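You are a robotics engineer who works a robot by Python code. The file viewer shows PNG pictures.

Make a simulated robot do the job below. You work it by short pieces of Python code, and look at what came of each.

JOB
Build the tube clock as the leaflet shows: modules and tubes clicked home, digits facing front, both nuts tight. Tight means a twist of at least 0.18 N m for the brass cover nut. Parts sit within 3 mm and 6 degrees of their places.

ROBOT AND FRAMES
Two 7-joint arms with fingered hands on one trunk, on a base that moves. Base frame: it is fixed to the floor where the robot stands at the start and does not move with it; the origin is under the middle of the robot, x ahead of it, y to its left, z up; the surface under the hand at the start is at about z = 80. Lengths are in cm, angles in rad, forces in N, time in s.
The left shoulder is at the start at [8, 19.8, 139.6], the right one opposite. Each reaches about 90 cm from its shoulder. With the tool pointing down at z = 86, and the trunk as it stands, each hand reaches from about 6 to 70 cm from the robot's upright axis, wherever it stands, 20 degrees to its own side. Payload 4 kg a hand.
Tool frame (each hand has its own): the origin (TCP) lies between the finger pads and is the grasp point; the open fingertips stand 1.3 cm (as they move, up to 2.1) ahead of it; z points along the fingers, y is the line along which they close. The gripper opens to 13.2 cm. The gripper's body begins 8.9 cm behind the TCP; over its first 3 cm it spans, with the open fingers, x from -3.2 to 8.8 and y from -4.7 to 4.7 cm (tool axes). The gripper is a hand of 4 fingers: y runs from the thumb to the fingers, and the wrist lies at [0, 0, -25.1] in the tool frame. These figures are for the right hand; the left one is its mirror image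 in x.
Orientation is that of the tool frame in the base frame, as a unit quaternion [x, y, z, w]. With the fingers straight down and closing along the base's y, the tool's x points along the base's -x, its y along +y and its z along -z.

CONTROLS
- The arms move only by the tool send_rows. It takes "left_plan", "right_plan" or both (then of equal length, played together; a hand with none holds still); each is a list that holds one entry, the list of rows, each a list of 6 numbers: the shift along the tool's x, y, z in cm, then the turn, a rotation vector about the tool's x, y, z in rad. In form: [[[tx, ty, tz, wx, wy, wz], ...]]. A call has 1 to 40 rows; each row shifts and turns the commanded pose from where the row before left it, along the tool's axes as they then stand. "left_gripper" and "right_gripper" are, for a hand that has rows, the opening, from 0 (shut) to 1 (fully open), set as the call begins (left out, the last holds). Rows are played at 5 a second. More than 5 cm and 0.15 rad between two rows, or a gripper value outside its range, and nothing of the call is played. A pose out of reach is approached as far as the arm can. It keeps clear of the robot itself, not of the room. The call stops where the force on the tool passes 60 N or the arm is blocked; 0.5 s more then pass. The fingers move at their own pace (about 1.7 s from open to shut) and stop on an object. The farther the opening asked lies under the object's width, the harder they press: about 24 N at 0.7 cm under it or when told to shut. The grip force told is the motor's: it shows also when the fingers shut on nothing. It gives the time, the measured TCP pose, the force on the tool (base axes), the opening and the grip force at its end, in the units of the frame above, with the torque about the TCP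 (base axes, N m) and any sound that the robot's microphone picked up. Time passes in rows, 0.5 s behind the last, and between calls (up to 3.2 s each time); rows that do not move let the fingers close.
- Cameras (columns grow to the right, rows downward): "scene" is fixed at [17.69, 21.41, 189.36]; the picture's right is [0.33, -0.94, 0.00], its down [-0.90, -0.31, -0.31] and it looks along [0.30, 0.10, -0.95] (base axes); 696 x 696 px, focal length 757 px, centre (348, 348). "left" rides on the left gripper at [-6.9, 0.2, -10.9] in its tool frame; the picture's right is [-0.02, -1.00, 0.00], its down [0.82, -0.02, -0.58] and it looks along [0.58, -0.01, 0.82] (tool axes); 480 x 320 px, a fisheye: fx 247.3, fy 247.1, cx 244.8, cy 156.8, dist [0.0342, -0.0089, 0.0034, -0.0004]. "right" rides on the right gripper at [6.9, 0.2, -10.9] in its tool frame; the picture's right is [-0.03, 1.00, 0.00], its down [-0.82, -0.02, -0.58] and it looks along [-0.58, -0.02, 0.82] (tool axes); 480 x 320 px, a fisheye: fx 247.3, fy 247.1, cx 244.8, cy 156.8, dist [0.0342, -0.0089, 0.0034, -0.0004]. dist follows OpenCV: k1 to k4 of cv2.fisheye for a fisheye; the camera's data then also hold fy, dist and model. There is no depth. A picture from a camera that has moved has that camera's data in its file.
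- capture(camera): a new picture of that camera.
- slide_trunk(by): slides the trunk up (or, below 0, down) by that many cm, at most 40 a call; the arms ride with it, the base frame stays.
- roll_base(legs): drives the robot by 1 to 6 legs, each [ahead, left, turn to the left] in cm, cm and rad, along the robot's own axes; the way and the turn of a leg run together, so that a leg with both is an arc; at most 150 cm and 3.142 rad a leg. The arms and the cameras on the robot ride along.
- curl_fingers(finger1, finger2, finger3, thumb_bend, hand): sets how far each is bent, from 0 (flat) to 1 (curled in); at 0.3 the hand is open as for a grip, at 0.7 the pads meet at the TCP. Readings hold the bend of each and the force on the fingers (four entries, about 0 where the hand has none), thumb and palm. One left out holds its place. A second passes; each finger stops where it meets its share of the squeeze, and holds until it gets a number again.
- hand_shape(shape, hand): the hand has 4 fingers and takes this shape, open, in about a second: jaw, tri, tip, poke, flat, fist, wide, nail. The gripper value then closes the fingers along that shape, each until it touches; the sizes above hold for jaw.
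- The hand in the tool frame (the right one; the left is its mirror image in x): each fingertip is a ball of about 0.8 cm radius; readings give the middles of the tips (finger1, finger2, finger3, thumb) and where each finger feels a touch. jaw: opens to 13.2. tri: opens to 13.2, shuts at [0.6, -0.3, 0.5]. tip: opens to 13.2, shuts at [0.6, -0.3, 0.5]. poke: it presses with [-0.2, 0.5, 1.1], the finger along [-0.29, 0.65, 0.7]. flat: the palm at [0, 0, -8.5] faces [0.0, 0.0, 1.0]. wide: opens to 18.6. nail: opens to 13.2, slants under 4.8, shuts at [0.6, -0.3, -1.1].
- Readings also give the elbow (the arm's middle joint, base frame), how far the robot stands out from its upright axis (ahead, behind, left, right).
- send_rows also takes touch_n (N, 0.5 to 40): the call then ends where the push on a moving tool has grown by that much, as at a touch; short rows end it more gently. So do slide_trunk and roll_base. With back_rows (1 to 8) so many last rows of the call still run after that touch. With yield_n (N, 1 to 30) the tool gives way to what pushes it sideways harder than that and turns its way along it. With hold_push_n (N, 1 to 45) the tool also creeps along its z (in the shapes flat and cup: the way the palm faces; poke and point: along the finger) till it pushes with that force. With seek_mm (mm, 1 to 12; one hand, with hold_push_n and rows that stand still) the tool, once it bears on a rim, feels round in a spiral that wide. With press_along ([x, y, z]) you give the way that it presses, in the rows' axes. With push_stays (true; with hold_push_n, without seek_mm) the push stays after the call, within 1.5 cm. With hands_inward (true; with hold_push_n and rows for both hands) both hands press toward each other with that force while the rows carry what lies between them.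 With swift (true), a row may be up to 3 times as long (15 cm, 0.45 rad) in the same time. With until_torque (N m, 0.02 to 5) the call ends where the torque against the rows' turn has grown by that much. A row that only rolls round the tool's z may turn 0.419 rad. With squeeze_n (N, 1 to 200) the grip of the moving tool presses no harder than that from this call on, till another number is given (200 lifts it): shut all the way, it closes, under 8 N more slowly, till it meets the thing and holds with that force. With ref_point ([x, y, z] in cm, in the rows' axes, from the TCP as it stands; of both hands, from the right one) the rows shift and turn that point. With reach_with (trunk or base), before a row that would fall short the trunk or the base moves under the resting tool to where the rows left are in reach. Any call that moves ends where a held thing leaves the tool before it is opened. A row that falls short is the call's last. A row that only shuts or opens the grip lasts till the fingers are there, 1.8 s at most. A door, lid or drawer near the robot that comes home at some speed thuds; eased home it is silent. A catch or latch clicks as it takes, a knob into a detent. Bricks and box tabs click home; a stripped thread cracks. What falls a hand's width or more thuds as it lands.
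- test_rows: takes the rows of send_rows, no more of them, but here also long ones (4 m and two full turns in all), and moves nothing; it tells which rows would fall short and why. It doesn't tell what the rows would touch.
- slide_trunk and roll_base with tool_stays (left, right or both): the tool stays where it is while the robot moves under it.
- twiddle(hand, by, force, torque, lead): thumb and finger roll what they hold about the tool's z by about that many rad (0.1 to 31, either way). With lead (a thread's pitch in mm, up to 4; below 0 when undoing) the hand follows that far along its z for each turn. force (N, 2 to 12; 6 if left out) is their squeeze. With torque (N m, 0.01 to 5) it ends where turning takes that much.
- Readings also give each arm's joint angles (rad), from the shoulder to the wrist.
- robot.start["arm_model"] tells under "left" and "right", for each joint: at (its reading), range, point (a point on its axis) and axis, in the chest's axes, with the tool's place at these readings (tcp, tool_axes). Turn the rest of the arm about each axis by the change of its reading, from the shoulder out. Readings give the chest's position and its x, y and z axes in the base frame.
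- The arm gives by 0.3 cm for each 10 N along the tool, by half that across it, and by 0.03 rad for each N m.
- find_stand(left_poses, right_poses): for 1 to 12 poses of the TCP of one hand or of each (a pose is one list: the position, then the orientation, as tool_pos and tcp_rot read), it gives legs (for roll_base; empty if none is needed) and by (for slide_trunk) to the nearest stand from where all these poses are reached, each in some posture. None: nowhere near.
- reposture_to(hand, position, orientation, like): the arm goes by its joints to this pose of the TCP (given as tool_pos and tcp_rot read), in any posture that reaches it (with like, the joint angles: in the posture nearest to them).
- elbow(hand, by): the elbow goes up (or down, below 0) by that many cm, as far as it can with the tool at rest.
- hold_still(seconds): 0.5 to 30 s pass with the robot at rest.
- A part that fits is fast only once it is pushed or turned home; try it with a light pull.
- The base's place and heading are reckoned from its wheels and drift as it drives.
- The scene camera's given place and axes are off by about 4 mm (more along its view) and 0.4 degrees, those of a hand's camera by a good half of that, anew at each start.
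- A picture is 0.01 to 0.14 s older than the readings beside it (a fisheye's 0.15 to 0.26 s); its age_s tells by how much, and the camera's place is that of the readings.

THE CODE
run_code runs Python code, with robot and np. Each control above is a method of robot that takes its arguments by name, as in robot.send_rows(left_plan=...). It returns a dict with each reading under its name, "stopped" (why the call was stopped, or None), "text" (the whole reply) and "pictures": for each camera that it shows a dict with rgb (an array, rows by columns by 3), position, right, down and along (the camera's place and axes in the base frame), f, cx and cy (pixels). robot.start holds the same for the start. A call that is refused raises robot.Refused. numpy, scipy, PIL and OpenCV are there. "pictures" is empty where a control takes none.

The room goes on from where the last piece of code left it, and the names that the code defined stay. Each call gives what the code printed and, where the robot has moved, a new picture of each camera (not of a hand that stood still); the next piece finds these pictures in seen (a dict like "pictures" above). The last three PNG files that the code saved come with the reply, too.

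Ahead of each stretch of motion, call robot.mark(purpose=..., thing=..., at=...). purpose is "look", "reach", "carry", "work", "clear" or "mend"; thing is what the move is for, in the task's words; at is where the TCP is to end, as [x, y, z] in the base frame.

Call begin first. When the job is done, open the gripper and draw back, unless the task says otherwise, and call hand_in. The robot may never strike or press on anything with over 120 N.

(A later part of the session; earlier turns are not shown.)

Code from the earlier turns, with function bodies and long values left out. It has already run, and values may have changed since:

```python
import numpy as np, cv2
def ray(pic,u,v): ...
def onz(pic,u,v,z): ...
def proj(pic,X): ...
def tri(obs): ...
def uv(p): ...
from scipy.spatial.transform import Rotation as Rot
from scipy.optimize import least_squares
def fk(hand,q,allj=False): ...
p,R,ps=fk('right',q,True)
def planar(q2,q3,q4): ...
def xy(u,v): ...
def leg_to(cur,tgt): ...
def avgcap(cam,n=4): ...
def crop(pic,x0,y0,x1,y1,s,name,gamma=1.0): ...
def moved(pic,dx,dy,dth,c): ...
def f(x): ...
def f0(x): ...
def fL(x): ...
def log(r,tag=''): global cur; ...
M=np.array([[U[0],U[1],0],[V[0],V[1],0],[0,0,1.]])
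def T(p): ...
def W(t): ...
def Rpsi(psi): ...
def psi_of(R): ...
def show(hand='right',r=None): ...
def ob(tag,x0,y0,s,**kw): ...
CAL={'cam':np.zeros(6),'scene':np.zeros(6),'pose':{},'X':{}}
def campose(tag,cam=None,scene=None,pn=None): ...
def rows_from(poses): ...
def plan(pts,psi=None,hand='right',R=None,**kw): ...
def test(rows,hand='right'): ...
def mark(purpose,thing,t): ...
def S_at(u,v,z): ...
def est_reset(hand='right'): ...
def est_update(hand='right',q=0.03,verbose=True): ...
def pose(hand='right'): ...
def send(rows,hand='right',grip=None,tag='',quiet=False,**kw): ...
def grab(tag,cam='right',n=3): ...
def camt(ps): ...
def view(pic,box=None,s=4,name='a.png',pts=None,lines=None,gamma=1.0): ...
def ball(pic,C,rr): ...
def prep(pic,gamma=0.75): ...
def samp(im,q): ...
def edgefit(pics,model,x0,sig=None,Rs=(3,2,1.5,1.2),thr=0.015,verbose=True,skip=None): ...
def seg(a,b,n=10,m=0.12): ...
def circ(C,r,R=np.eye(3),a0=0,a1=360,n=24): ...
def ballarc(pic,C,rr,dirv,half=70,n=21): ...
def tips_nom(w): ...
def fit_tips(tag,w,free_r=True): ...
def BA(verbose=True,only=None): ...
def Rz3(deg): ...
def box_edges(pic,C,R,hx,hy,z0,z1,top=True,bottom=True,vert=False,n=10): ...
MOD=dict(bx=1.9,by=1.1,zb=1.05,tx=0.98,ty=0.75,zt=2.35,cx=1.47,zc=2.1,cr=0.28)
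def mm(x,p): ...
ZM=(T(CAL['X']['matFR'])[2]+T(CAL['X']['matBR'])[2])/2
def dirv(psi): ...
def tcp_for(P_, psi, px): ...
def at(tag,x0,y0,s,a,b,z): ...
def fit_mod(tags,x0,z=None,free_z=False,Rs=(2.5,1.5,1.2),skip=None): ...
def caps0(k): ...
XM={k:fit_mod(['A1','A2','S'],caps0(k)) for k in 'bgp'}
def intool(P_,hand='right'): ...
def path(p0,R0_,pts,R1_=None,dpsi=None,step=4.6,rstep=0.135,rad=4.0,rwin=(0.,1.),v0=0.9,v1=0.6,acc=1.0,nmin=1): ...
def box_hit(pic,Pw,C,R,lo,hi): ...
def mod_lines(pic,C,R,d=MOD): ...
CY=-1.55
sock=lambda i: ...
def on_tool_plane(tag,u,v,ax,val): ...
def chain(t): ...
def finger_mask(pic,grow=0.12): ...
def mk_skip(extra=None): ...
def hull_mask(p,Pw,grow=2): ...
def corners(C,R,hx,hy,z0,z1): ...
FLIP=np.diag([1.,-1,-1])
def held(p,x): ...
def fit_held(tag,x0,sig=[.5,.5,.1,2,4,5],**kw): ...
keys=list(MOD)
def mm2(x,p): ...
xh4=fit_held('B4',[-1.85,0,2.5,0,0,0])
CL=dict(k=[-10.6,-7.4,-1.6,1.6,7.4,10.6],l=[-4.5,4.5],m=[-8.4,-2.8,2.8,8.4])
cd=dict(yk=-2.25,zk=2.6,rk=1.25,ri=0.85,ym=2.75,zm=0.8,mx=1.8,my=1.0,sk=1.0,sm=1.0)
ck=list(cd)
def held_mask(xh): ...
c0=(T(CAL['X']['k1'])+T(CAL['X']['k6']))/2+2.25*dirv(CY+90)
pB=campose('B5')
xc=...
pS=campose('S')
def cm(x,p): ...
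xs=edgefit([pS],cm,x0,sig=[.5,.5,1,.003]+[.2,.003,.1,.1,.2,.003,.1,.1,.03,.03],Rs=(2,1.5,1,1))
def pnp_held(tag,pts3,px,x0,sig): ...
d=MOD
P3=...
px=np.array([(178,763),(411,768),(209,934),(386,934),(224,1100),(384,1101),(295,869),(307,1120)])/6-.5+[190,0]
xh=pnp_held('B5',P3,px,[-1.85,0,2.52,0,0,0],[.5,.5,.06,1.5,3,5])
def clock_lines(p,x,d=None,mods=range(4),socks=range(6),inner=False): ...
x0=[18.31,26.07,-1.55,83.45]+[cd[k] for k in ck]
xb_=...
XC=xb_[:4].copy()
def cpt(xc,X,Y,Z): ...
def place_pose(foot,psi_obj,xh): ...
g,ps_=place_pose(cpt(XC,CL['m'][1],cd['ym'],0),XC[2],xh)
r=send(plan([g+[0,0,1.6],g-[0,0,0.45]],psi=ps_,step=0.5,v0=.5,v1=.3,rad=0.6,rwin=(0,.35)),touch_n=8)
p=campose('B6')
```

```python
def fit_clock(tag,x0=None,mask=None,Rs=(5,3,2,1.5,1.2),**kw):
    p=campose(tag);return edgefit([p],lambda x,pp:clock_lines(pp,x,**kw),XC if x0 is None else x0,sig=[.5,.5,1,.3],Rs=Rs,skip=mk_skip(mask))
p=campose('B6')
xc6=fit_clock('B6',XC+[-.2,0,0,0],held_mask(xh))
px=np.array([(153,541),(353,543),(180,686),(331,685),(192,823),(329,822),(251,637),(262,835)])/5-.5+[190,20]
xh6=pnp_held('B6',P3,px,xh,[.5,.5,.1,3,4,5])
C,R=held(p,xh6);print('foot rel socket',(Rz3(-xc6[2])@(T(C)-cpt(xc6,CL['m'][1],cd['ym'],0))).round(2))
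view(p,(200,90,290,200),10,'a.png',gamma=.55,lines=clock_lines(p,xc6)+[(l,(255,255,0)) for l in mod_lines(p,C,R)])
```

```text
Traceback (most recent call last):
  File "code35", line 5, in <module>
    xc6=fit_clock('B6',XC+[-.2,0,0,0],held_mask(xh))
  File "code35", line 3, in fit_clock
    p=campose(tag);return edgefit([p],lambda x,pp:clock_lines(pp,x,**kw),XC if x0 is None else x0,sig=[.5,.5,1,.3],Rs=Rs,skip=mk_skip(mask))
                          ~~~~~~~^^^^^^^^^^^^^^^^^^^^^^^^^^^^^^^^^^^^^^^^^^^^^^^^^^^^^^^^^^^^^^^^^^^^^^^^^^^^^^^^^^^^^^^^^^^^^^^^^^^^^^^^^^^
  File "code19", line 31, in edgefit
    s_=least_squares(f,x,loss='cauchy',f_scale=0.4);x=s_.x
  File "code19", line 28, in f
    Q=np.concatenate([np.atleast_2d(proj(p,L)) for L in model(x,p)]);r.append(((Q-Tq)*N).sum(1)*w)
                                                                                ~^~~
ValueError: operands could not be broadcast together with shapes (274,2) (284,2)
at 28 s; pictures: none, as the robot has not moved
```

```python
class Hid(np.ndarray): pass
def hid(L,h=True): return np.asarray(L).view(Hid) if h else L
def edgefit(pics,model,x0,sig=None,Rs=(3,2,1.5,1.2),thr=0.015,verbose=True,skip=None,gamma=.7):
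    x=np.array(x0,float);xp=x.copy();ims=[prep(p,gamma) for p in pics]
    for R_ in Rs:
        tg=[]
        for p,im in zip(pics,ims):
            Ls=model(x,p);vis=np.concatenate([np.full(len(L),not isinstance(L,Hid)) for L in Ls]);Q=[np.atleast_2d(proj(p,np.asarray(L))) for L in Ls]
            N=np.concatenate([np.gradient(q,axis=0) for q in Q]);Q=np.concatenate(Q)
            N=np.stack([N[:,1],-N[:,0]],1);N/=np.linalg.norm(N,axis=1,keepdims=True)+1e-9
            s=np.arange(-R_,R_+.01,.1);G=Q[:,None]+s[None,:,None]*N[:,None]
            g=np.linalg.norm(samp(im,G+.5*N[:,None])-samp(im,G-.5*N[:,None]),axis=-1)
            i=np.argmax(g*np.exp(-.5*(s/(1.5*R_))**2),1);gm=g[np.arange(len(i)),i]
            wv=np.clip(g-0.6*gm[:,None],0,None)*(np.abs(s[None]-s[i][:,None])<1.0);so=(wv*s).sum(1)/(wv.sum(1)+1e-9)
            w=np.clip(gm/0.08,0,1)*(gm>thr)*(i>0)*(i<len(s)-1)*vis
            H,W_=im.shape[:2];w=w*((Q[:,0]>2)&(Q[:,0]<W_-3)&(Q[:,1]>2)&(Q[:,1]<H-3))
            if skip is not None:w=w*~skip(p,Q)
            tg.append((Q+so[:,None]*N,N,w))
        def f(x):
            r=[]
            for p,(Tq,N,w) in zip(pics,tg):
                Q=proj(p,np.concatenate([np.asarray(L) for L in model(x,p)]));r.append(((Q-Tq)*N).sum(1)*w)
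            r=np.concatenate(r);r=np.sign(r)*0.4*np.sqrt(np.log1p((r/0.4)**2))
            return np.concatenate([r,(x-xp)/np.array(sig)*1.0]) if sig is not None else r
        s_=least_squares(f,x,max_nfev=30);x=s_.x
    if verbose:
        n=sum((t[2]>0.3).sum() for t in tg);tot=sum(len(t[2]) for t in tg);res=s_.fun[:tot][np.concatenate([t[2] for t in tg])>0.3]
        print('fit',x.round(2),'n',n,'/',tot,'med',np.median(np.abs(res)).round(2))
    return x
_view=view
def view(pic,box=None,s=4,name='a.png',pts=None,lines=None,gamma=1.0):
    lines=[l for l in (lines or []) if not isinstance(l[0] if isinstance(l,tuple) else l,Hid)]
    return _view(pic,box,s,name,pts,lines,gamma)
def yel(L): return [(l,(255,255,0)) for l in L]
def clock_lines(p,x,d=None,mods=range(4),socks=range(6)):
    d=d or cd;C=W([x[0],x[1],x[3]]);R=M.T@Rz3(x[2]);L=[]
    for i in socks:
        c=C+R@[CL['k'][i],d['yk'],d['zk']];L.append(circ(c,d['rk'],R,n=24))
    for i in mods:
        c=C+R@[CL['m'][i],d['ym'],0];cl=R.T@(p['position']-c);E=box_edges(p,c,R,d['mx'],d['my'],0,d['zm'],bottom=False)
        vis=[cl[0]>d['mx']+1.5,cl[1]>d['my']+1.5,cl[0]<-d['mx']-1.5,cl[1]<-d['my']-1.5]
        L+=[hid(e,v_) for e,v_ in zip(E,vis)]
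    return L
def mod_lines(pic,C,R,d=MOD):
    Lb=box_edges(pic,C,R,d['bx'],d['by'],0,d['zb'],bottom=False);cl=R.T@(pic['position']-C)
    Lb[2]=hid(Lb[2],cl[0]/cl[2]>0.4);Lb[0]=hid(Lb[0],cl[0]/cl[2]<-0.4)
    L=Lb+box_edges(pic,C,R,d['tx'],d['ty'],0,d['zt'],bottom=False)
    for s in(-1,1):L.append(circ(C+R@[s*d['cx'],0,d['zc']],d['cr'],R,n=14))
    return L
p=campose('B6')
xc6=fit_clock('B6',XC+[-.2,0,0,0],held_mask(xh))
px=np.array([(153,541),(353,543),(180,686),(331,685),(192,823),(329,822),(251,637),(262,835)])/5-.5+[190,20]
xh6=pnp_held('B6',P3,px,xh,[.5,.5,.1,3,4,5])
C,R=held(p,xh6);print('foot rel socket',(Rz3(-xc6[2])@(T(C)-cpt(xc6,CL['m'][1],cd['ym'],0))).round(2))
view(p,(200,20,360,230),6,'a.png',gamma=.55,lines=clock_lines(p,xc6)+yel(mod_lines(p,C,R)))
```

```text
fit [18.05 26.08 -1.67 83.43] n 88 / 304 med 0.19
held [-1.85  0.12  2.53 -0.57 -2.83  0.11] res [ 0.4  0.8  0.1 -0.3 -0.3  0.4 -0.2  0.1 -0.2  0.1 -0.  -0.   0.4 -0.8
 -0.1 -0.3]
foot rel socket [0.26 0.12 0.45]
at 28 s; pictures: a.png
```

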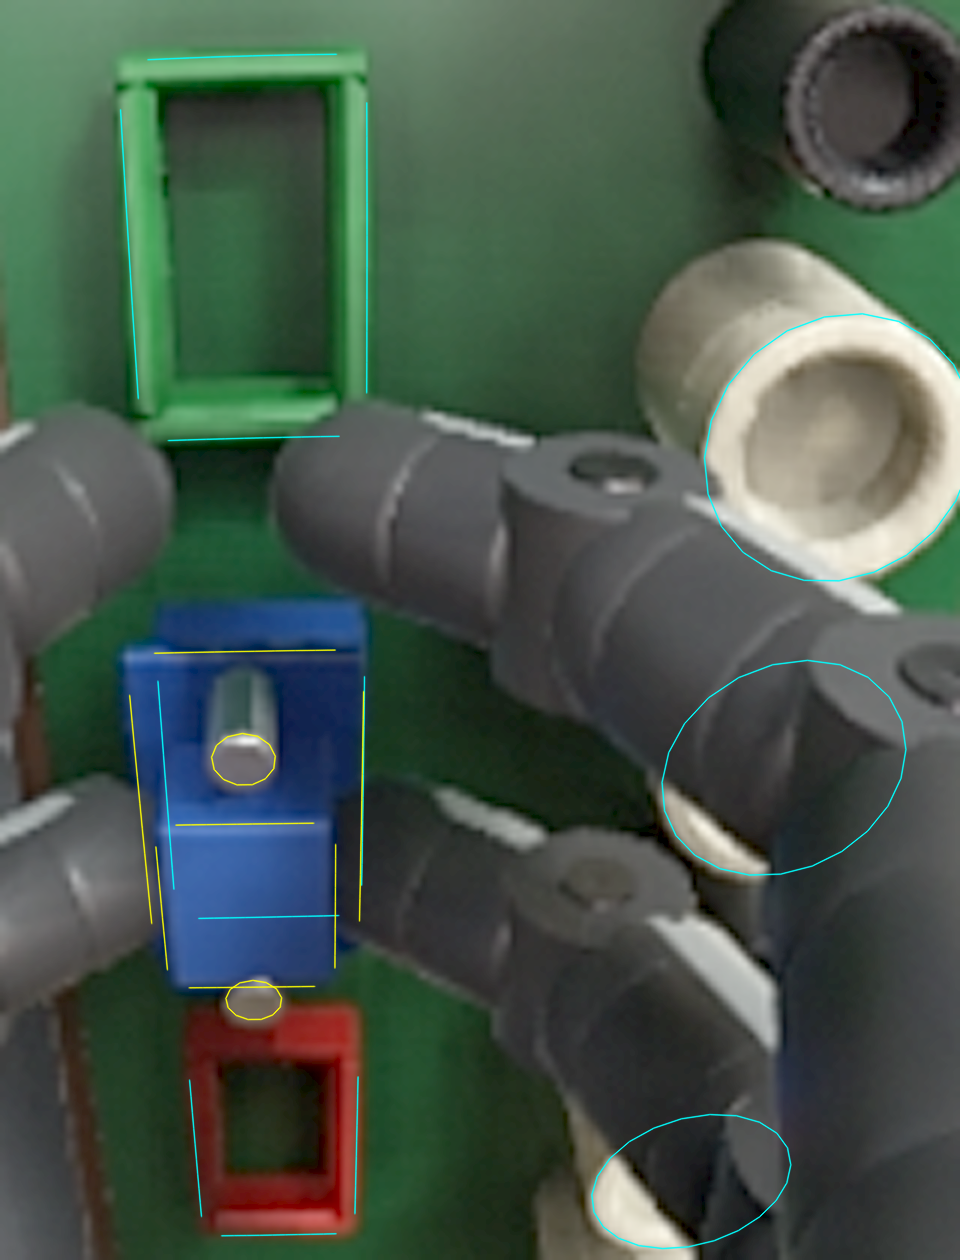

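```python
def settle(s=0.5,hand='right'):
    r=log(robot.hold_still(seconds=s));show(hand);est_update(hand);print('   meanF',(M@np.array(r[hand+'_mean force'])).round(1));return r
r=settle()
grab('B7');p=campose('B7')
xc7=fit_clock('B7',xc6,held_mask(xh))
xh7=fit_held('B7',xh6,sig=[.3,.3,.03,1,2,3],Rs=(1.5,1.2))
C,R=held(p,xh7);print('foot rel socket',(Rz3(-xc7[2])@(T(C)-cpt(xc7,CL['m'][1],cd['ym'],0))).round(2))
view(p,(200,100,290,230),7,'a.png',gamma=.55,lines=clock_lines(p,xc7)+yel(mod_lines(p,C,R)))
```

```text
t=28.6 uvz=[17.63 28.99 86.44] psi=-1.8 tilt=[0. 0.] F=[-1.2  0.2  2.3] Tq=[ 0.01  0.02 -0.01] w=0.88 g=8.5 ff=[0.1, 7.8, 8.2, 0.0, 0.0, 0.0] stop=None
   q [0.03, 0.209, 0.782, 0.784, 2.356, 2.215, -0.377] elbow [ 29.3   0.3 108.9] chest z 131.66
   meas-cmd [ 0.19 -0.05  0.03] [ 0.07 -0.09  0.  ]
   meanF [-0.8 -0.2  2. ]
fit [18.06 26.1  -1.73 83.43] n 89 / 304 med 0.19
fit [-1.85  0.1   2.53 -0.76 -2.33  0.82] n 86 / 108 med 0.29
foot rel socket [0.34 0.1  0.47]
at 29 s; pictures: scene, a.png
```

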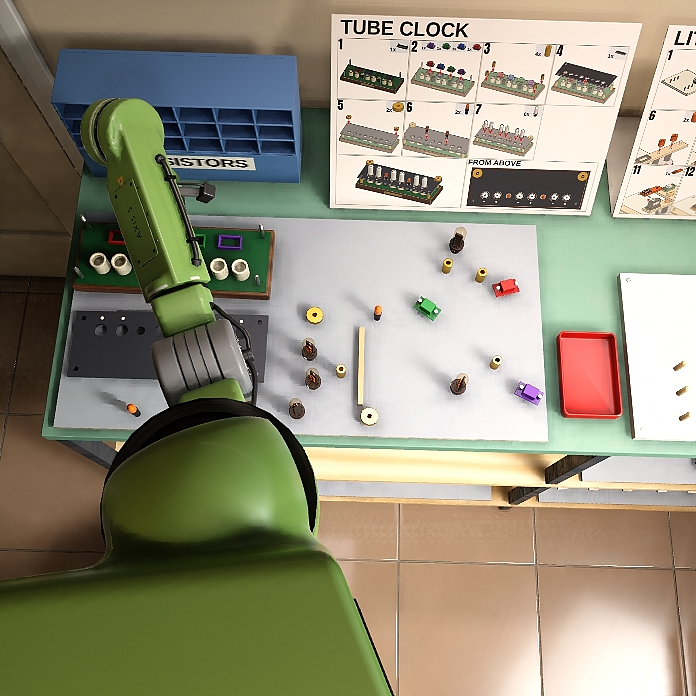

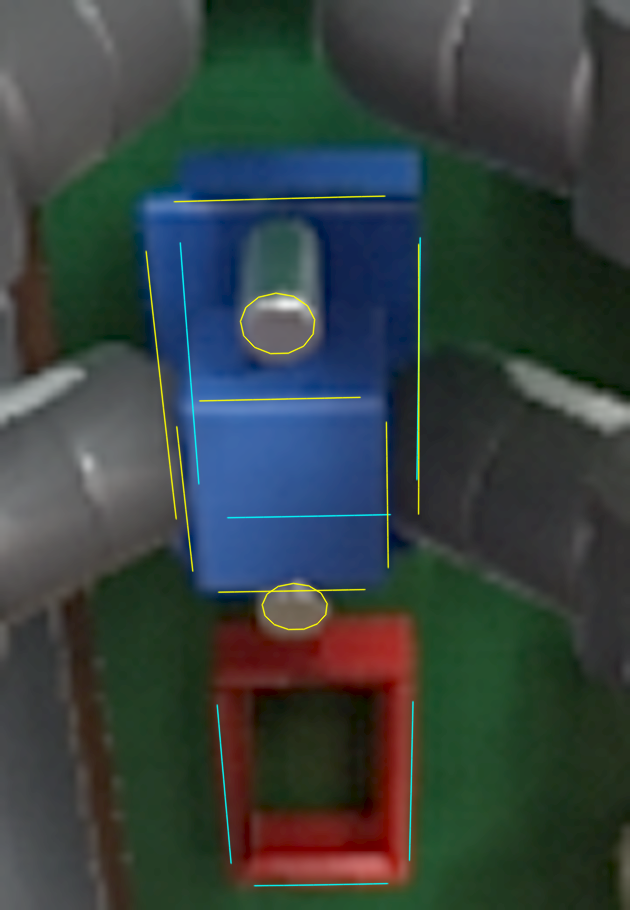

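```python
def trow(d,hand='right'):
    return [*map(float,pose(hand)[1].T@(M.T@np.array(d,float))),0,0,0]
Z=[0.]*6
mark('work','blue module',T(pose()[0])+[-.22,-.12,-.5])
r=send([trow([-.11,-.06,0])]*2+[Z]*4,hold_push_n=12);print(r['right_fingertips'],r.get('right_touch'))
grab('B8');p=campose('B8')
xc8=fit_clock('B8',xc6,held_mask(xh))
xh8=fit_held('B8',xh6,sig=[.3,.3,.1,1,2,3],Rs=(2.5,1.5,1.2))
C,R=held(p,xh8);print('foot rel socket',(Rz3(-xc8[2])@(T(C)-cpt(xc8,CL['m'][1],cd['ym'],0))).round(2))
view(p,(200,100,290,230),7,'a.png',gamma=.55,lines=clock_lines(p,xc8)+yel(mod_lines(p,C,R)))
```

```text
t=30.0 uvz=[17.23 28.99 86.03] psi=-1.7 tilt=[-0.29  0.21] F=[-1.3 -0.7 10.1] Tq=[0.   0.17 0.05] w=0.88 g=11.4 ff=[0.1, 12.5, 11.3, 0.0, 0.1, 0.0] stop=None
   q [0.024, 0.216, 0.761, 0.787, 2.374, 2.19, -0.358] elbow [ 29.    0.2 108.7] chest z 131.55
   >> right joints allow a turn about the tool's z of: [3.491, -2.793]
[[1.78, 1.13, 0.5], [-1.83, 1.41, 0.46], [-1.82, -1.26, 0.58], [1.74, -1.16, 0.4]] [None, [-1.82, 1.02, 0.68], [-1.82, -0.86, 0.65], None]
fit [18.09 26.14 -1.66 83.38] n 91 / 304 med 0.26
fit [-1.8   0.12  2.58 -0.59 -4.25  1.63] n 74 / 108 med 0.3
foot rel socket [0.04 0.01 0.07]
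at 30 s; pictures: scene, right, a.png
```

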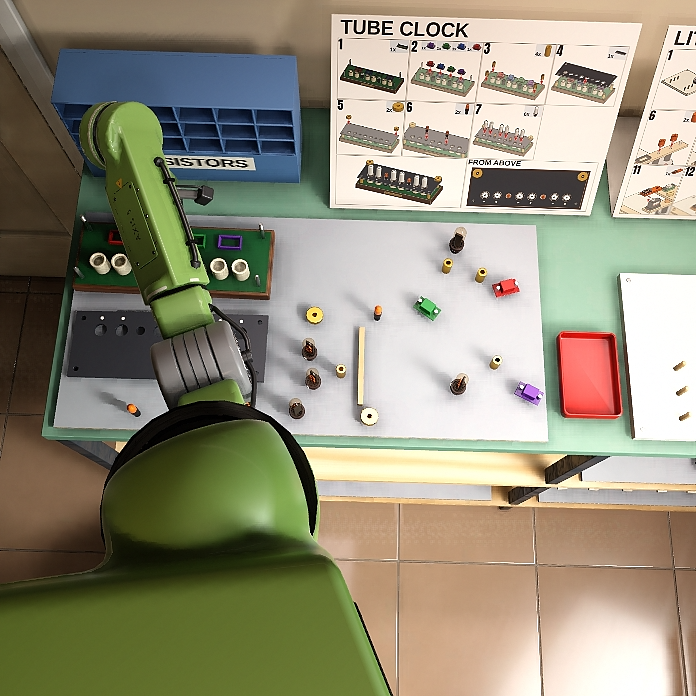

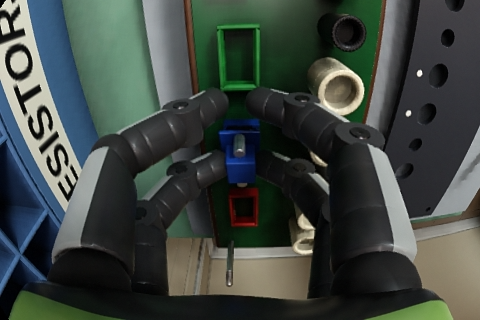

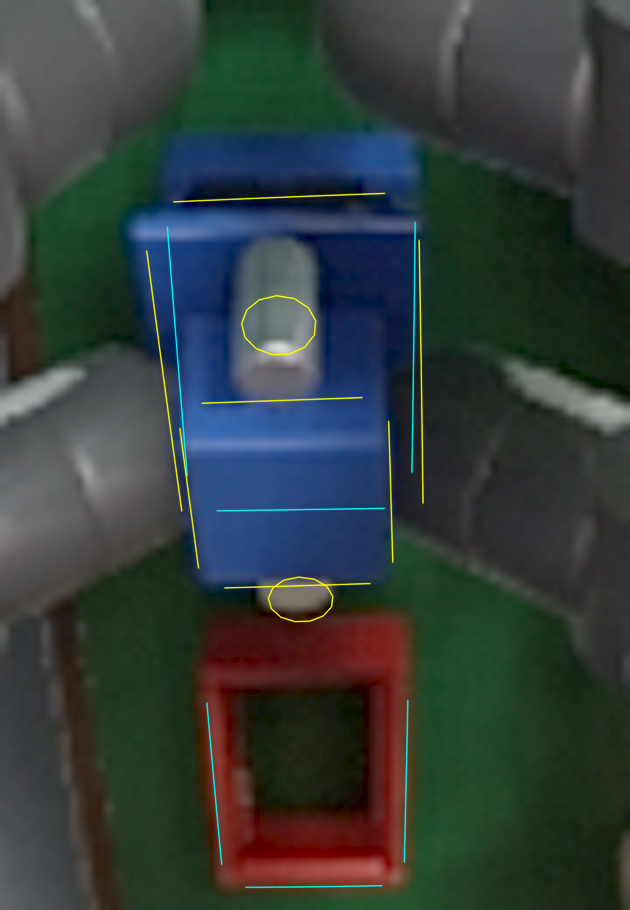

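```python
px=np.array([(130,228),(418,222),(187,445),(385,440),(200,586),(388,580),(277,372),(297,592)])/7-.5+[200,100]
xh8=pnp_held('B8',P3,px,[-1.5,0.1,2.5,0,-12,0],[.8,.5,.2,3,15,5])
C,R=held(p,xh8);rel=lambda Pw:(Rz3(-xc8[2])@(T(Pw)-cpt(xc8,CL['m'][1],cd['ym'],0))).round(2)
print('foot',rel(C),'right',rel(C+R@[1.4,0,0]),'left',rel(C+R@[-1.4,0,0]),'pinch',rel(p['tool_pos']+p['tool_R']@[-1.83,0.07,0.5]))
view(p,(200,100,290,230),7,'a.png',gamma=.55,lines=yel(mod_lines(p,C,R)))
p3=campose('A3');view(p3,(350,70,440,150),10,'b.png',gamma=.6)
view(campose('B3'),(260,255,320,300),14,'c.png',gamma=.6)
```

```text
held [ -1.59   0.05   2.6    0.64 -15.46   0.88] res [ 0.7  0.5 -0.1 -0.3 -1.3  0.1  0.4 -0.3  0.1  0.4 -0.   0.3  0.3 -0.1
 -0.1 -0.7]
foot [0.24 0.09 0.06] right [1.59 0.11 0.42] left [-1.11  0.07 -0.31] pinch [0.02 0.06 2.16]
at 30 s; pictures: a.png, b.png, c.png
```

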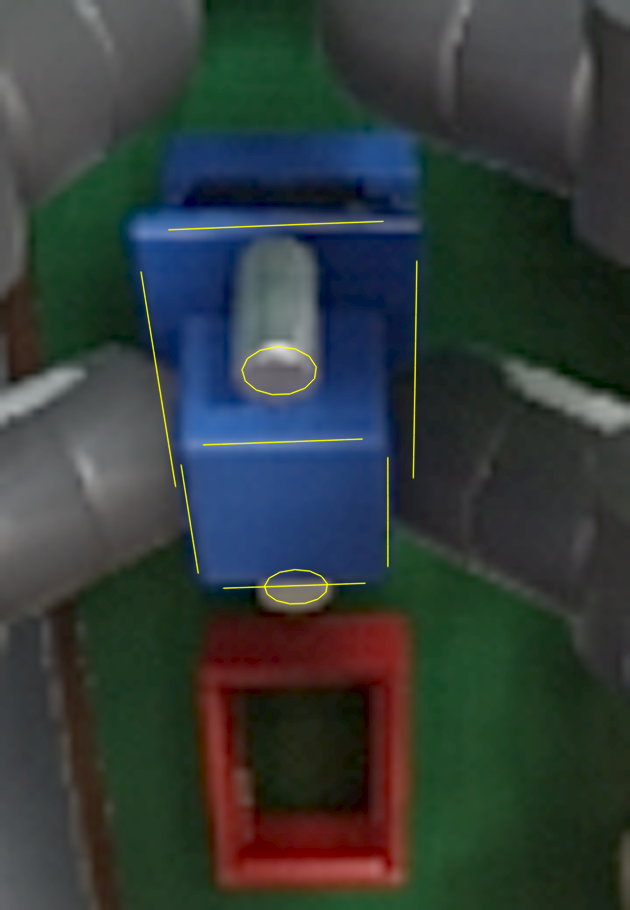

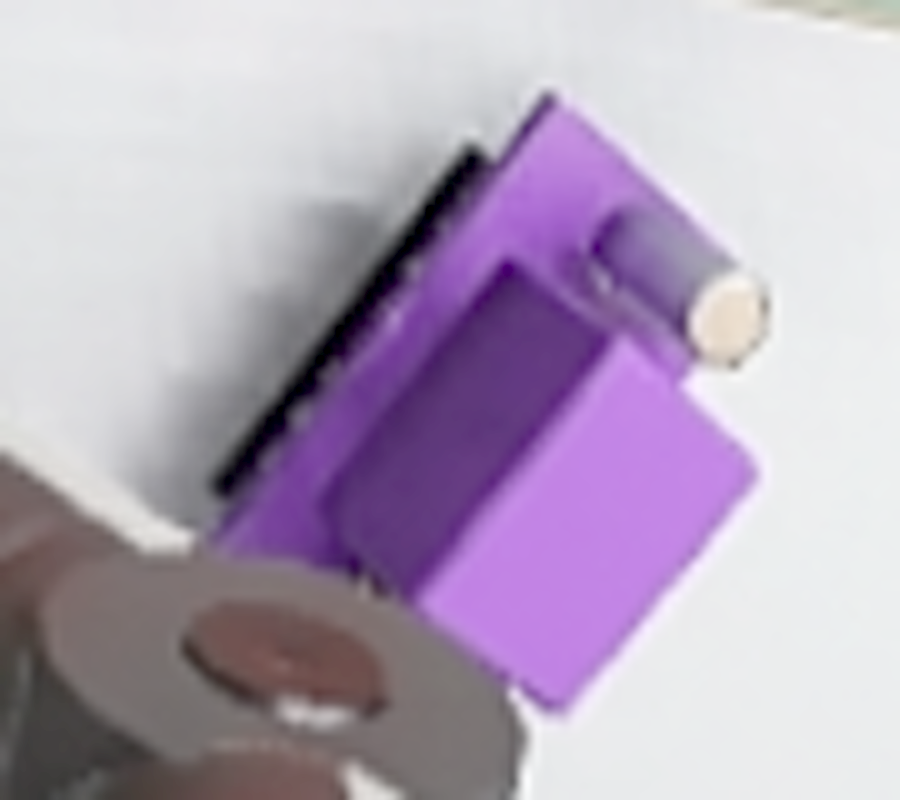

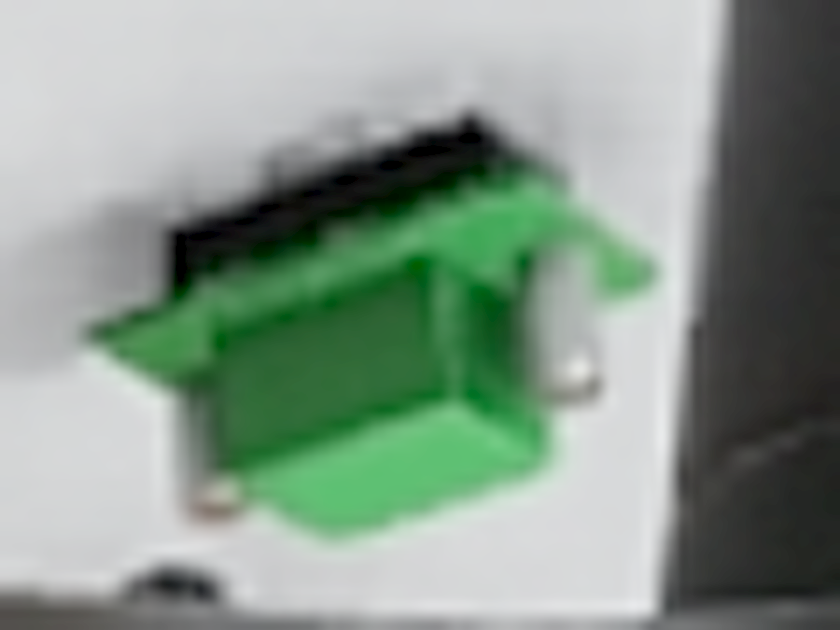

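```python
mark('mend','blue module',T(pose()[0])+[-.45,-.08,.3])
r=send([trow([0,0,.25]),trow([0,0,.25]),trow([-.22,-.04,0]),trow([-.22,-.04,0]),Z,Z,Z]);print(r['right_fingertips'],r.get('right_touch'))
MOD.update(zb=0.96,zt=2.38,zc=2.08);ZM=81.05
d=MOD;P3=[[d['bx'],d['by'],d['zb']],[d['bx'],-d['by'],d['zb']],[d['tx'],d['ty'],d['zt']],[d['tx'],-d['ty'],d['zt']],[-d['tx'],d['ty'],d['zt']],[-d['tx'],-d['ty'],d['zt']],[d['cx'],0,d['zc']],[-d['cx'],0,d['zc']]]
grab('B9');p=campose('B9')
xc9=fit_clock('B9',xc8,held_mask(xh))
rel=lambda Pw,xc,i=1:(Rz3(-xc[2])@(T(Pw)-cpt(xc,CL['m'][i],cd['ym'],0))).round(2)
print('pinch',rel(p['tool_pos']+p['tool_R']@[-1.83,0.07,0.5],xc9))
view(p,(200,100,290,230),7,'a.png',gamma=.55,lines=clock_lines(p,xc9))
```

```text
t=32.3 uvz=[16.92 28.71 85.87] psi=-1.7 tilt=[0.05 0.32] F=[2.3 0.2 1.3] Tq=[ 0.04  0.03 -0.03] w=0.88 g=7.8 ff=[0.0, 7.5, 7.9, 0.0, 0.1, 0.0] stop=None
   q [0.014, 0.215, 0.764, 0.789, 2.363, 2.197, -0.353] elbow [ 29.  -0. 109.] chest z 131.6
   >> right joints allow a turn about the tool's z of: [3.491, -2.793]
   meas-cmd [ 0.13 -0.2  -0.66] [ 0.11 -0.35 -0.07]
[[1.78, 1.13, 0.5], [-1.83, 1.41, 0.46], [-1.82, -1.26, 0.58], [1.74, -1.16, 0.4]] [None, [-1.81, 0.81, 0.47], [-1.78, -0.83, 0.61], None]
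fit [18.04 26.   -1.81 83.26] n 96 / 304 med 0.2
pinch [-0.24 -0.09  2.1 ]
at 32 s; pictures: scene, a.png
```

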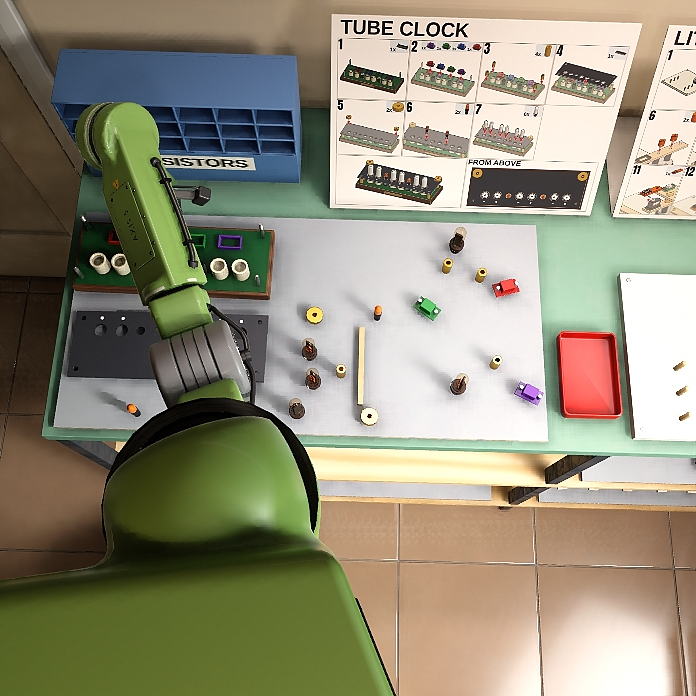

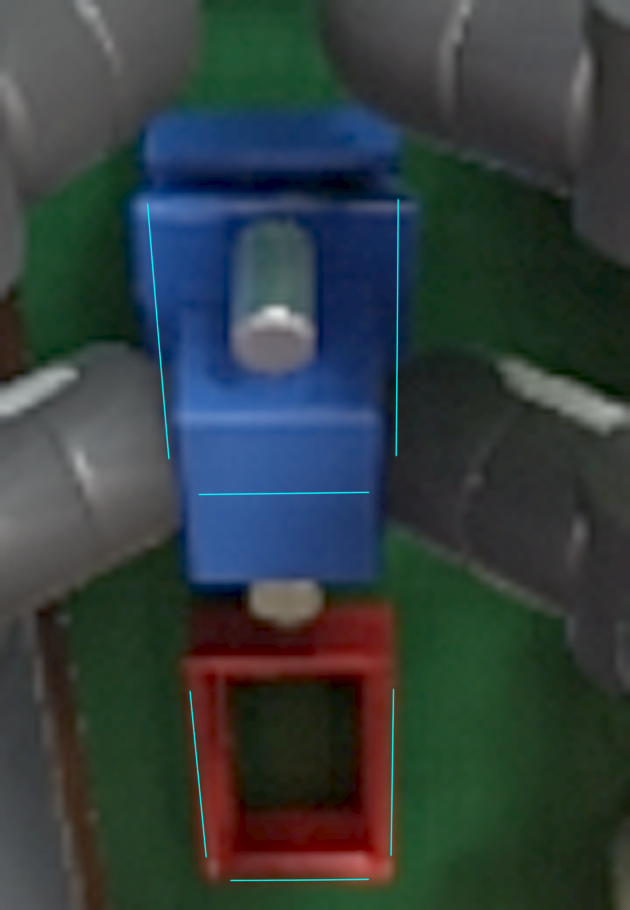

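```python
mark('mend','blue module',T(pose()[0])+[.25,.05,-.3])
r=send([trow([.15,.03,0])]*2+[Z]*6,hold_push_n=13);print(r['right_fingertips'],r.get('right_touch'))
grab('B10');p=campose('B10')
xc9=fit_clock('B10',xc8,held_mask(xh))
print('pinch',rel(p['tool_pos']+p['tool_R']@[-1.83,0.07,0.5],xc9))
seat=lambda p,xc,i:mod_lines(p,W(cpt(xc,CL['m'][i],cd['ym'],0)),M.T@Rz3(xc[2]))
view(p,(200,100,290,230),7,'a.png',gamma=.55,lines=yel(seat(p,xc9,1)))
```

```text
t=34.0 uvz=[17.13 29.   85.57] psi=-1.6 tilt=[-0.49  0.49] F=[ 2.1 -0.3 11.7] Tq=[ 0.02  0.26 -0.02] w=0.88 g=11.5 ff=[0.1, 12.4, 11.2, 0.1, 0.0, 0.1] stop=None
   q [0.023, 0.22, 0.745, 0.792, 2.388, 2.171, -0.346] elbow [ 28.9   0.2 108.5] chest z 131.58
   >> right joints allow a turn about the tool's z of: [3.491, -2.793] | heard: snap
[[1.78, 1.13, 0.5], [-1.83, 1.41, 0.46], [-1.82, -1.26, 0.58], [1.74, -1.16, 0.4]] [None, [-1.8, 1.05, 0.83], [-1.83, -0.82, 0.74], None]
fit [18.08 26.16 -1.62 83.38] n 90 / 304 med 0.16
pinch [-0.06  0.04  1.71]
at 34 s; pictures: scene, right, a.png
```

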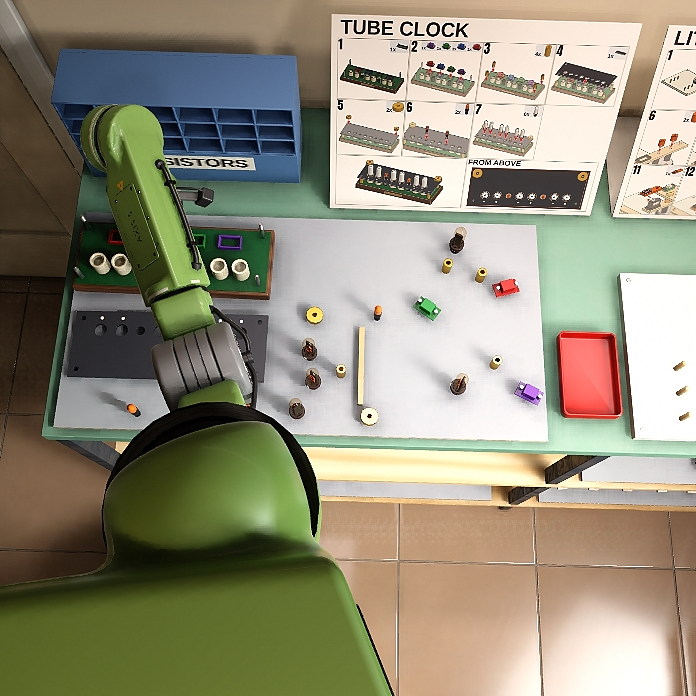

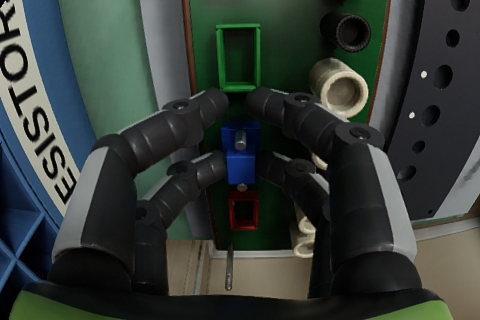

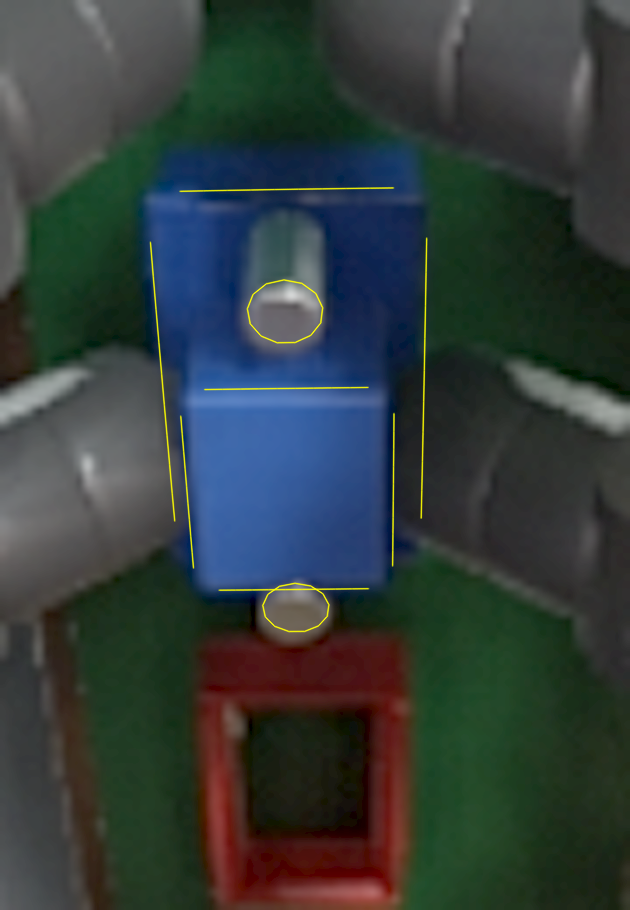

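```python
mark('work','blue module',T(pose()[0])+[0,0,.3])
r=send([trow([0,0,.2])]*4+[Z]*3);print((M@np.array(r['right_mean force'])).round(1),r.get('right_touch'))
```

```text
t=35.5 uvz=[17.22 28.81 85.74] psi=-1.6 tilt=[0.28 0.2 ] F=[ 2.3  1.2 -1.4] Tq=[ 0.02 -0.03  0.01] w=0.88 g=7.7 ff=[0.1, 6.8, 7.2, 0.0, 0.0, 0.0] stop=None
   q [0.017, 0.211, 0.761, 0.791, 2.365, 2.192, -0.354] elbow [ 29.1   0.  108.8] chest z 131.58
   >> right joints allow a turn about the tool's z of: [3.491, -2.793]
   meas-cmd [ 0.09 -0.19 -0.63] [-0.29 -0.77 -0.  ]
[ 1.6  0.7 -0.7] [None, [-1.74, 0.81, 0.45], [-1.75, -0.92, 0.52], None]
at 36 s; pictures: scene
```

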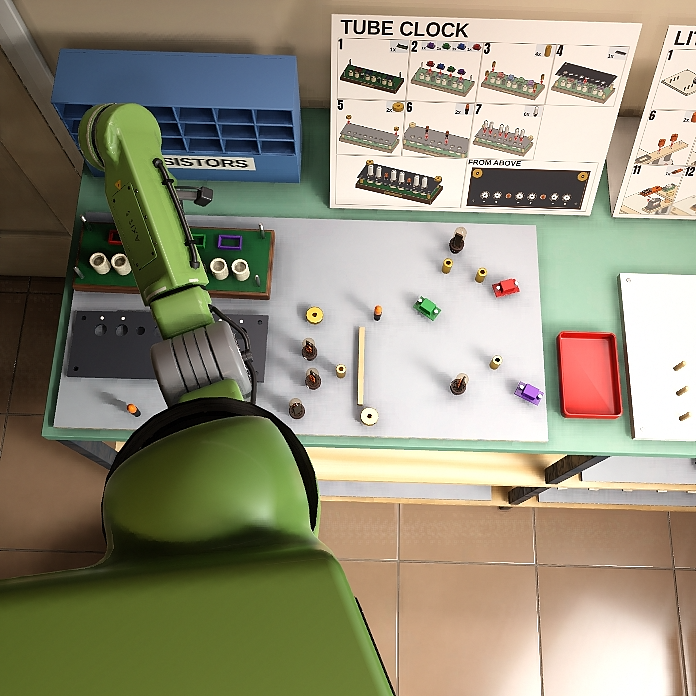

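```python
grab('S3','scene')
xr=fit_mod(['S3'],[69.2,22.7,17.4])
PZ=ZM+1.9
g=tcp_for([xr[0],xr[1],PZ],xr[2],-1.83);p0=T(pose()[0])
XC=np.array([18.07,26.1,-1.62,83.38])
mark('clear','blue module',p0+[0,0,4])
ZZ=[Z]*3
rows=ZZ+plan([p0+[0,0,7.5],[g[0],g[1],93],g+[0,0,2.7]],psi=xr[2],rwin=(.2,.8),rad=5)+ZZ
n=8
r=send(rows[:0]+[Z],grip=2.3/13.2,quiet=True);print(r['clock'],r['right_fingertips'],r['right_finger forces'])
mark('reach','red module',g+[0,0,2.7])
r=send(plan([p0+[0,0,7.5],[g[0],g[1],93],g+[0,0,2.7]],psi=xr[2],rwin=(.2,.8),rad=5)+ZZ,grip=2.7/13.2)
grab('C1');p=campose('C1')
xr2=fit_mod(['C1'],xr,skip=mk_skip())
view(p,(170,60,310,200),5,'a.png',lines=mod_lines(p,W([xr2[0],xr2[1],ZM]),M.T@Rz3(xr2[2])))
```

```text
fit [69.06 22.55 17.08 81.05] n 103 / 108 med 0.21
36.7 [[1.81, 1.84, 0.51], [-1.77, 1.92, 0.46], [-1.76, -1.92, 0.55], [1.77, -1.95, 0.49]] [0.0, 0.1, 0.1, 0.1, 0.0, 0.1]
t=42.1 uvz=[70.94 23.04 86.04] psi=17.1 tilt=[ 0.16 -0.16] F=[-0.   0.5 -0.8] Tq=[-0.01 -0.02  0.  ] w=2.65 g=0.0 ff=[0.1, 0.1, 0.0, 0.0, 0.1, 0.0] stop=None
   q [1.112, 0.353, 0.812, 0.489, 2.461, 2.028, -1.677] elbow [ 51.   -0.5 112.4] chest z 131.57
   >> right joints allow a turn about the tool's z of: [4.712, -1.396]
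   meas-cmd [ 0.14 -0.04 -0.11] [-0.16 -0.16 -0.01]
fit [69.07 22.63 16.96 81.05] n 87 / 108 med 0.22
at 42 s; pictures: scene, right, a.png
```

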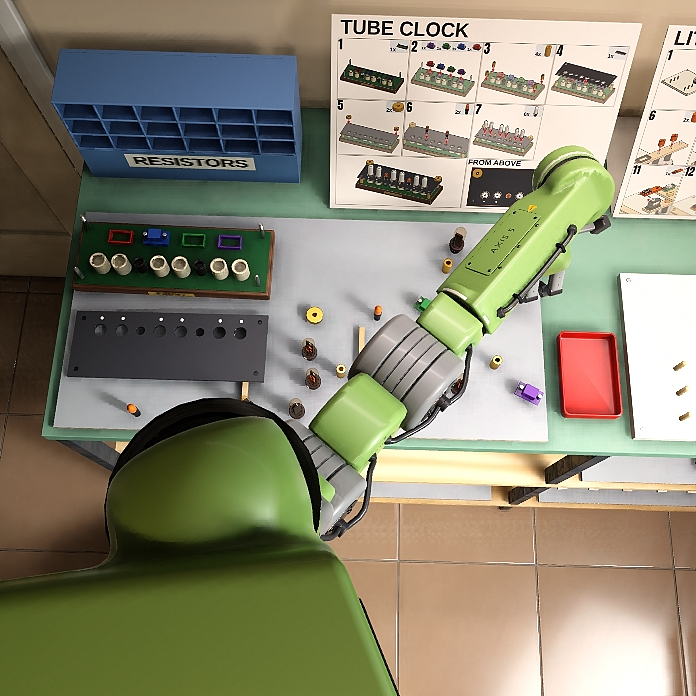

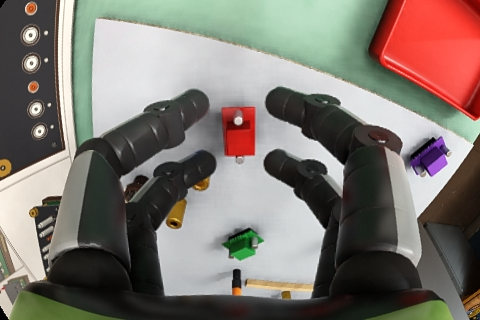

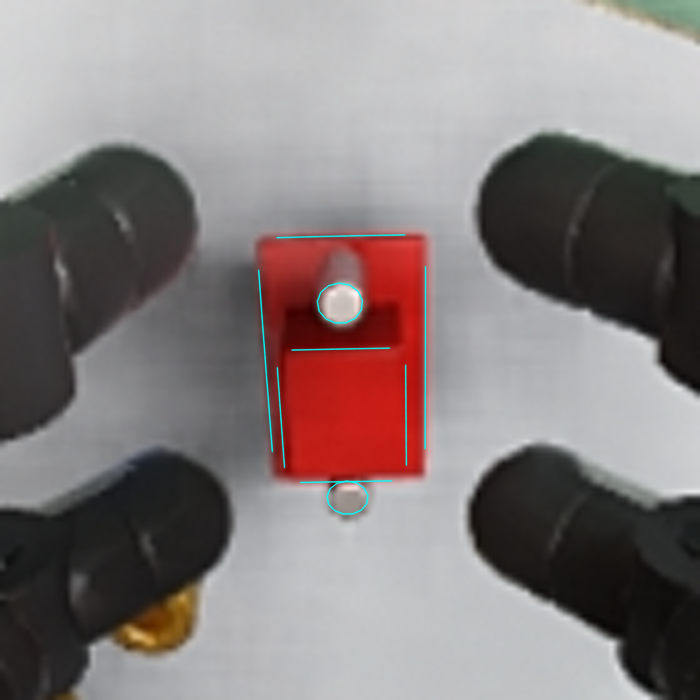

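```python
def pinch(pair,idle=0.635,to=0.8):
    kw=dict(finger2=to,finger3=to,finger1=idle,thumb_bend=idle) if pair=='far' else dict(finger1=to,thumb_bend=to,finger2=idle,finger3=idle)
    kw={k:v for k,v in kw.items() if v is not None}
    r=log(robot.curl_fingers(hand='right',**kw));print('pinch ff',r['right_finger forces'],'tips',r['right_fingertips'],'touch',r.get('right_touch'),'F',(M@np.array(r['right_wrist_force'])).round(1),r['stopped'])
    ff=r['right_finger forces'];return min(ff[1],ff[2])>2 if pair=='far' else min(ff[0],ff[3])>2
g=tcp_for([xr2[0],xr2[1],PZ],xr2[2],-1.83)
mark('reach','red module',g)
r=send(plan([g+[0,0,1.5],g],psi=xr2[2],step=0.8,rad=1,rwin=(0,.5)))
ok=pinch('far')
grab('C2');p=campose('C2');xh=fit_held('C2',[-1.83,0,2.38,0,0,0],sig=[.3,.3,.03,1,2,3],Rs=(3,2,1.5,1.2))
view(p,(190,100,290,210),6,'b.png',lines=yel(mod_lines(p,*held(p,xh))))
if ok:
    p0=T(pose()[0]);h,ps_=place_pose(cpt(XC,CL['m'][0],cd['ym'],1.8),XC[2],xh)
    mark('carry','red module',h)
    r=send(plan([p0+[0,0,10],[h[0],h[1],93.5],h],psi=ps_,rwin=(.15,.7),rad=6)+ZZ)
    grab('C3');p=campose('C3');xh3=fit_held('C3',xh,sig=[.3,.3,.03,1,2,3],Rs=(2,1.5,1.2))
    xc=fit_clock('C3',XC,held_mask(xh3),mods=[0,2,3]);C,R=held(p,xh3);print('foot',rel(C,xc,0))
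    view(p,(190,0,360,260),5,'a.png',gamma=.6,lines=clock_lines(p,xc,mods=[0,2,3])+yel(mod_lines(p,C,R)+seat(p,xc,1)))
```

```text
t=43.3 uvz=[70.86 22.9  83.46] psi=17.1 tilt=[ 0.08 -0.24] F=[-0.   0.9  0.2] Tq=[ 0.03  0.01 -0.01] w=2.65 g=0.1 ff=[0.0, 0.0, 0.0, 0.0, 0.1, 0.1] stop=None
   q [1.112, 0.38, 0.723, 0.487, 2.506, 1.941, -1.632] elbow [ 51.   -0.6 111.8] chest z 131.57
   >> right joints allow a turn about the tool's z of: [4.712, -1.396]
   meas-cmd [ 0.04 -0.26  0.01] [-0.24 -0.08  0.1 ]
pinch ff [0.0, 7.5, 7.4, 0.1, 0.0, 0.1] tips [[1.81, 2.01, 0.42], [-1.81, 1.48, 0.33], [-1.78, -1.4, 0.41], [1.78, -2.04, 0.5]] touch [None, [-1.84, 0.81, 0.28], [-1.82, -0.79, 0.4], None] F [-0.3 -0.4 -0.6] None
fit [-1.9   0.02  2.38  0.52 -0.06  1.7 ] n 85 / 108 med 0.3
t=49.9 uvz=[11.67 29.09 87.42] psi=-3.5 tilt=[ 0.13 -0.19] F=[-0.4 -0.5 -0.1] Tq=[-0.   -0.01  0.  ] w=2.44 g=7.0 ff=[0.0, 7.4, 7.2, 0.0, 0.0, 0.0] stop=None
   q [-0.077, 0.382, 0.595, 0.799, 2.347, 2.225, -0.248] elbow [ 26.    1.8 109.8] chest z 131.88
   >> right joints allow a turn about the tool's z of: [3.316, -2.967]
   meas-cmd [ 0.02  0.14 -0.14] [-0.19 -0.13 -0.21]
fit [-1.88 -0.01  2.38  0.49  0.28  0.2 ] n 82 / 108 med 0.28
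fit [18.14 26.02 -1.75 83.42] n 26 / 264 med 0.1
foot [-0.05  0.13  1.73]
at 50 s; pictures: scene, right, b.png, a.png
```

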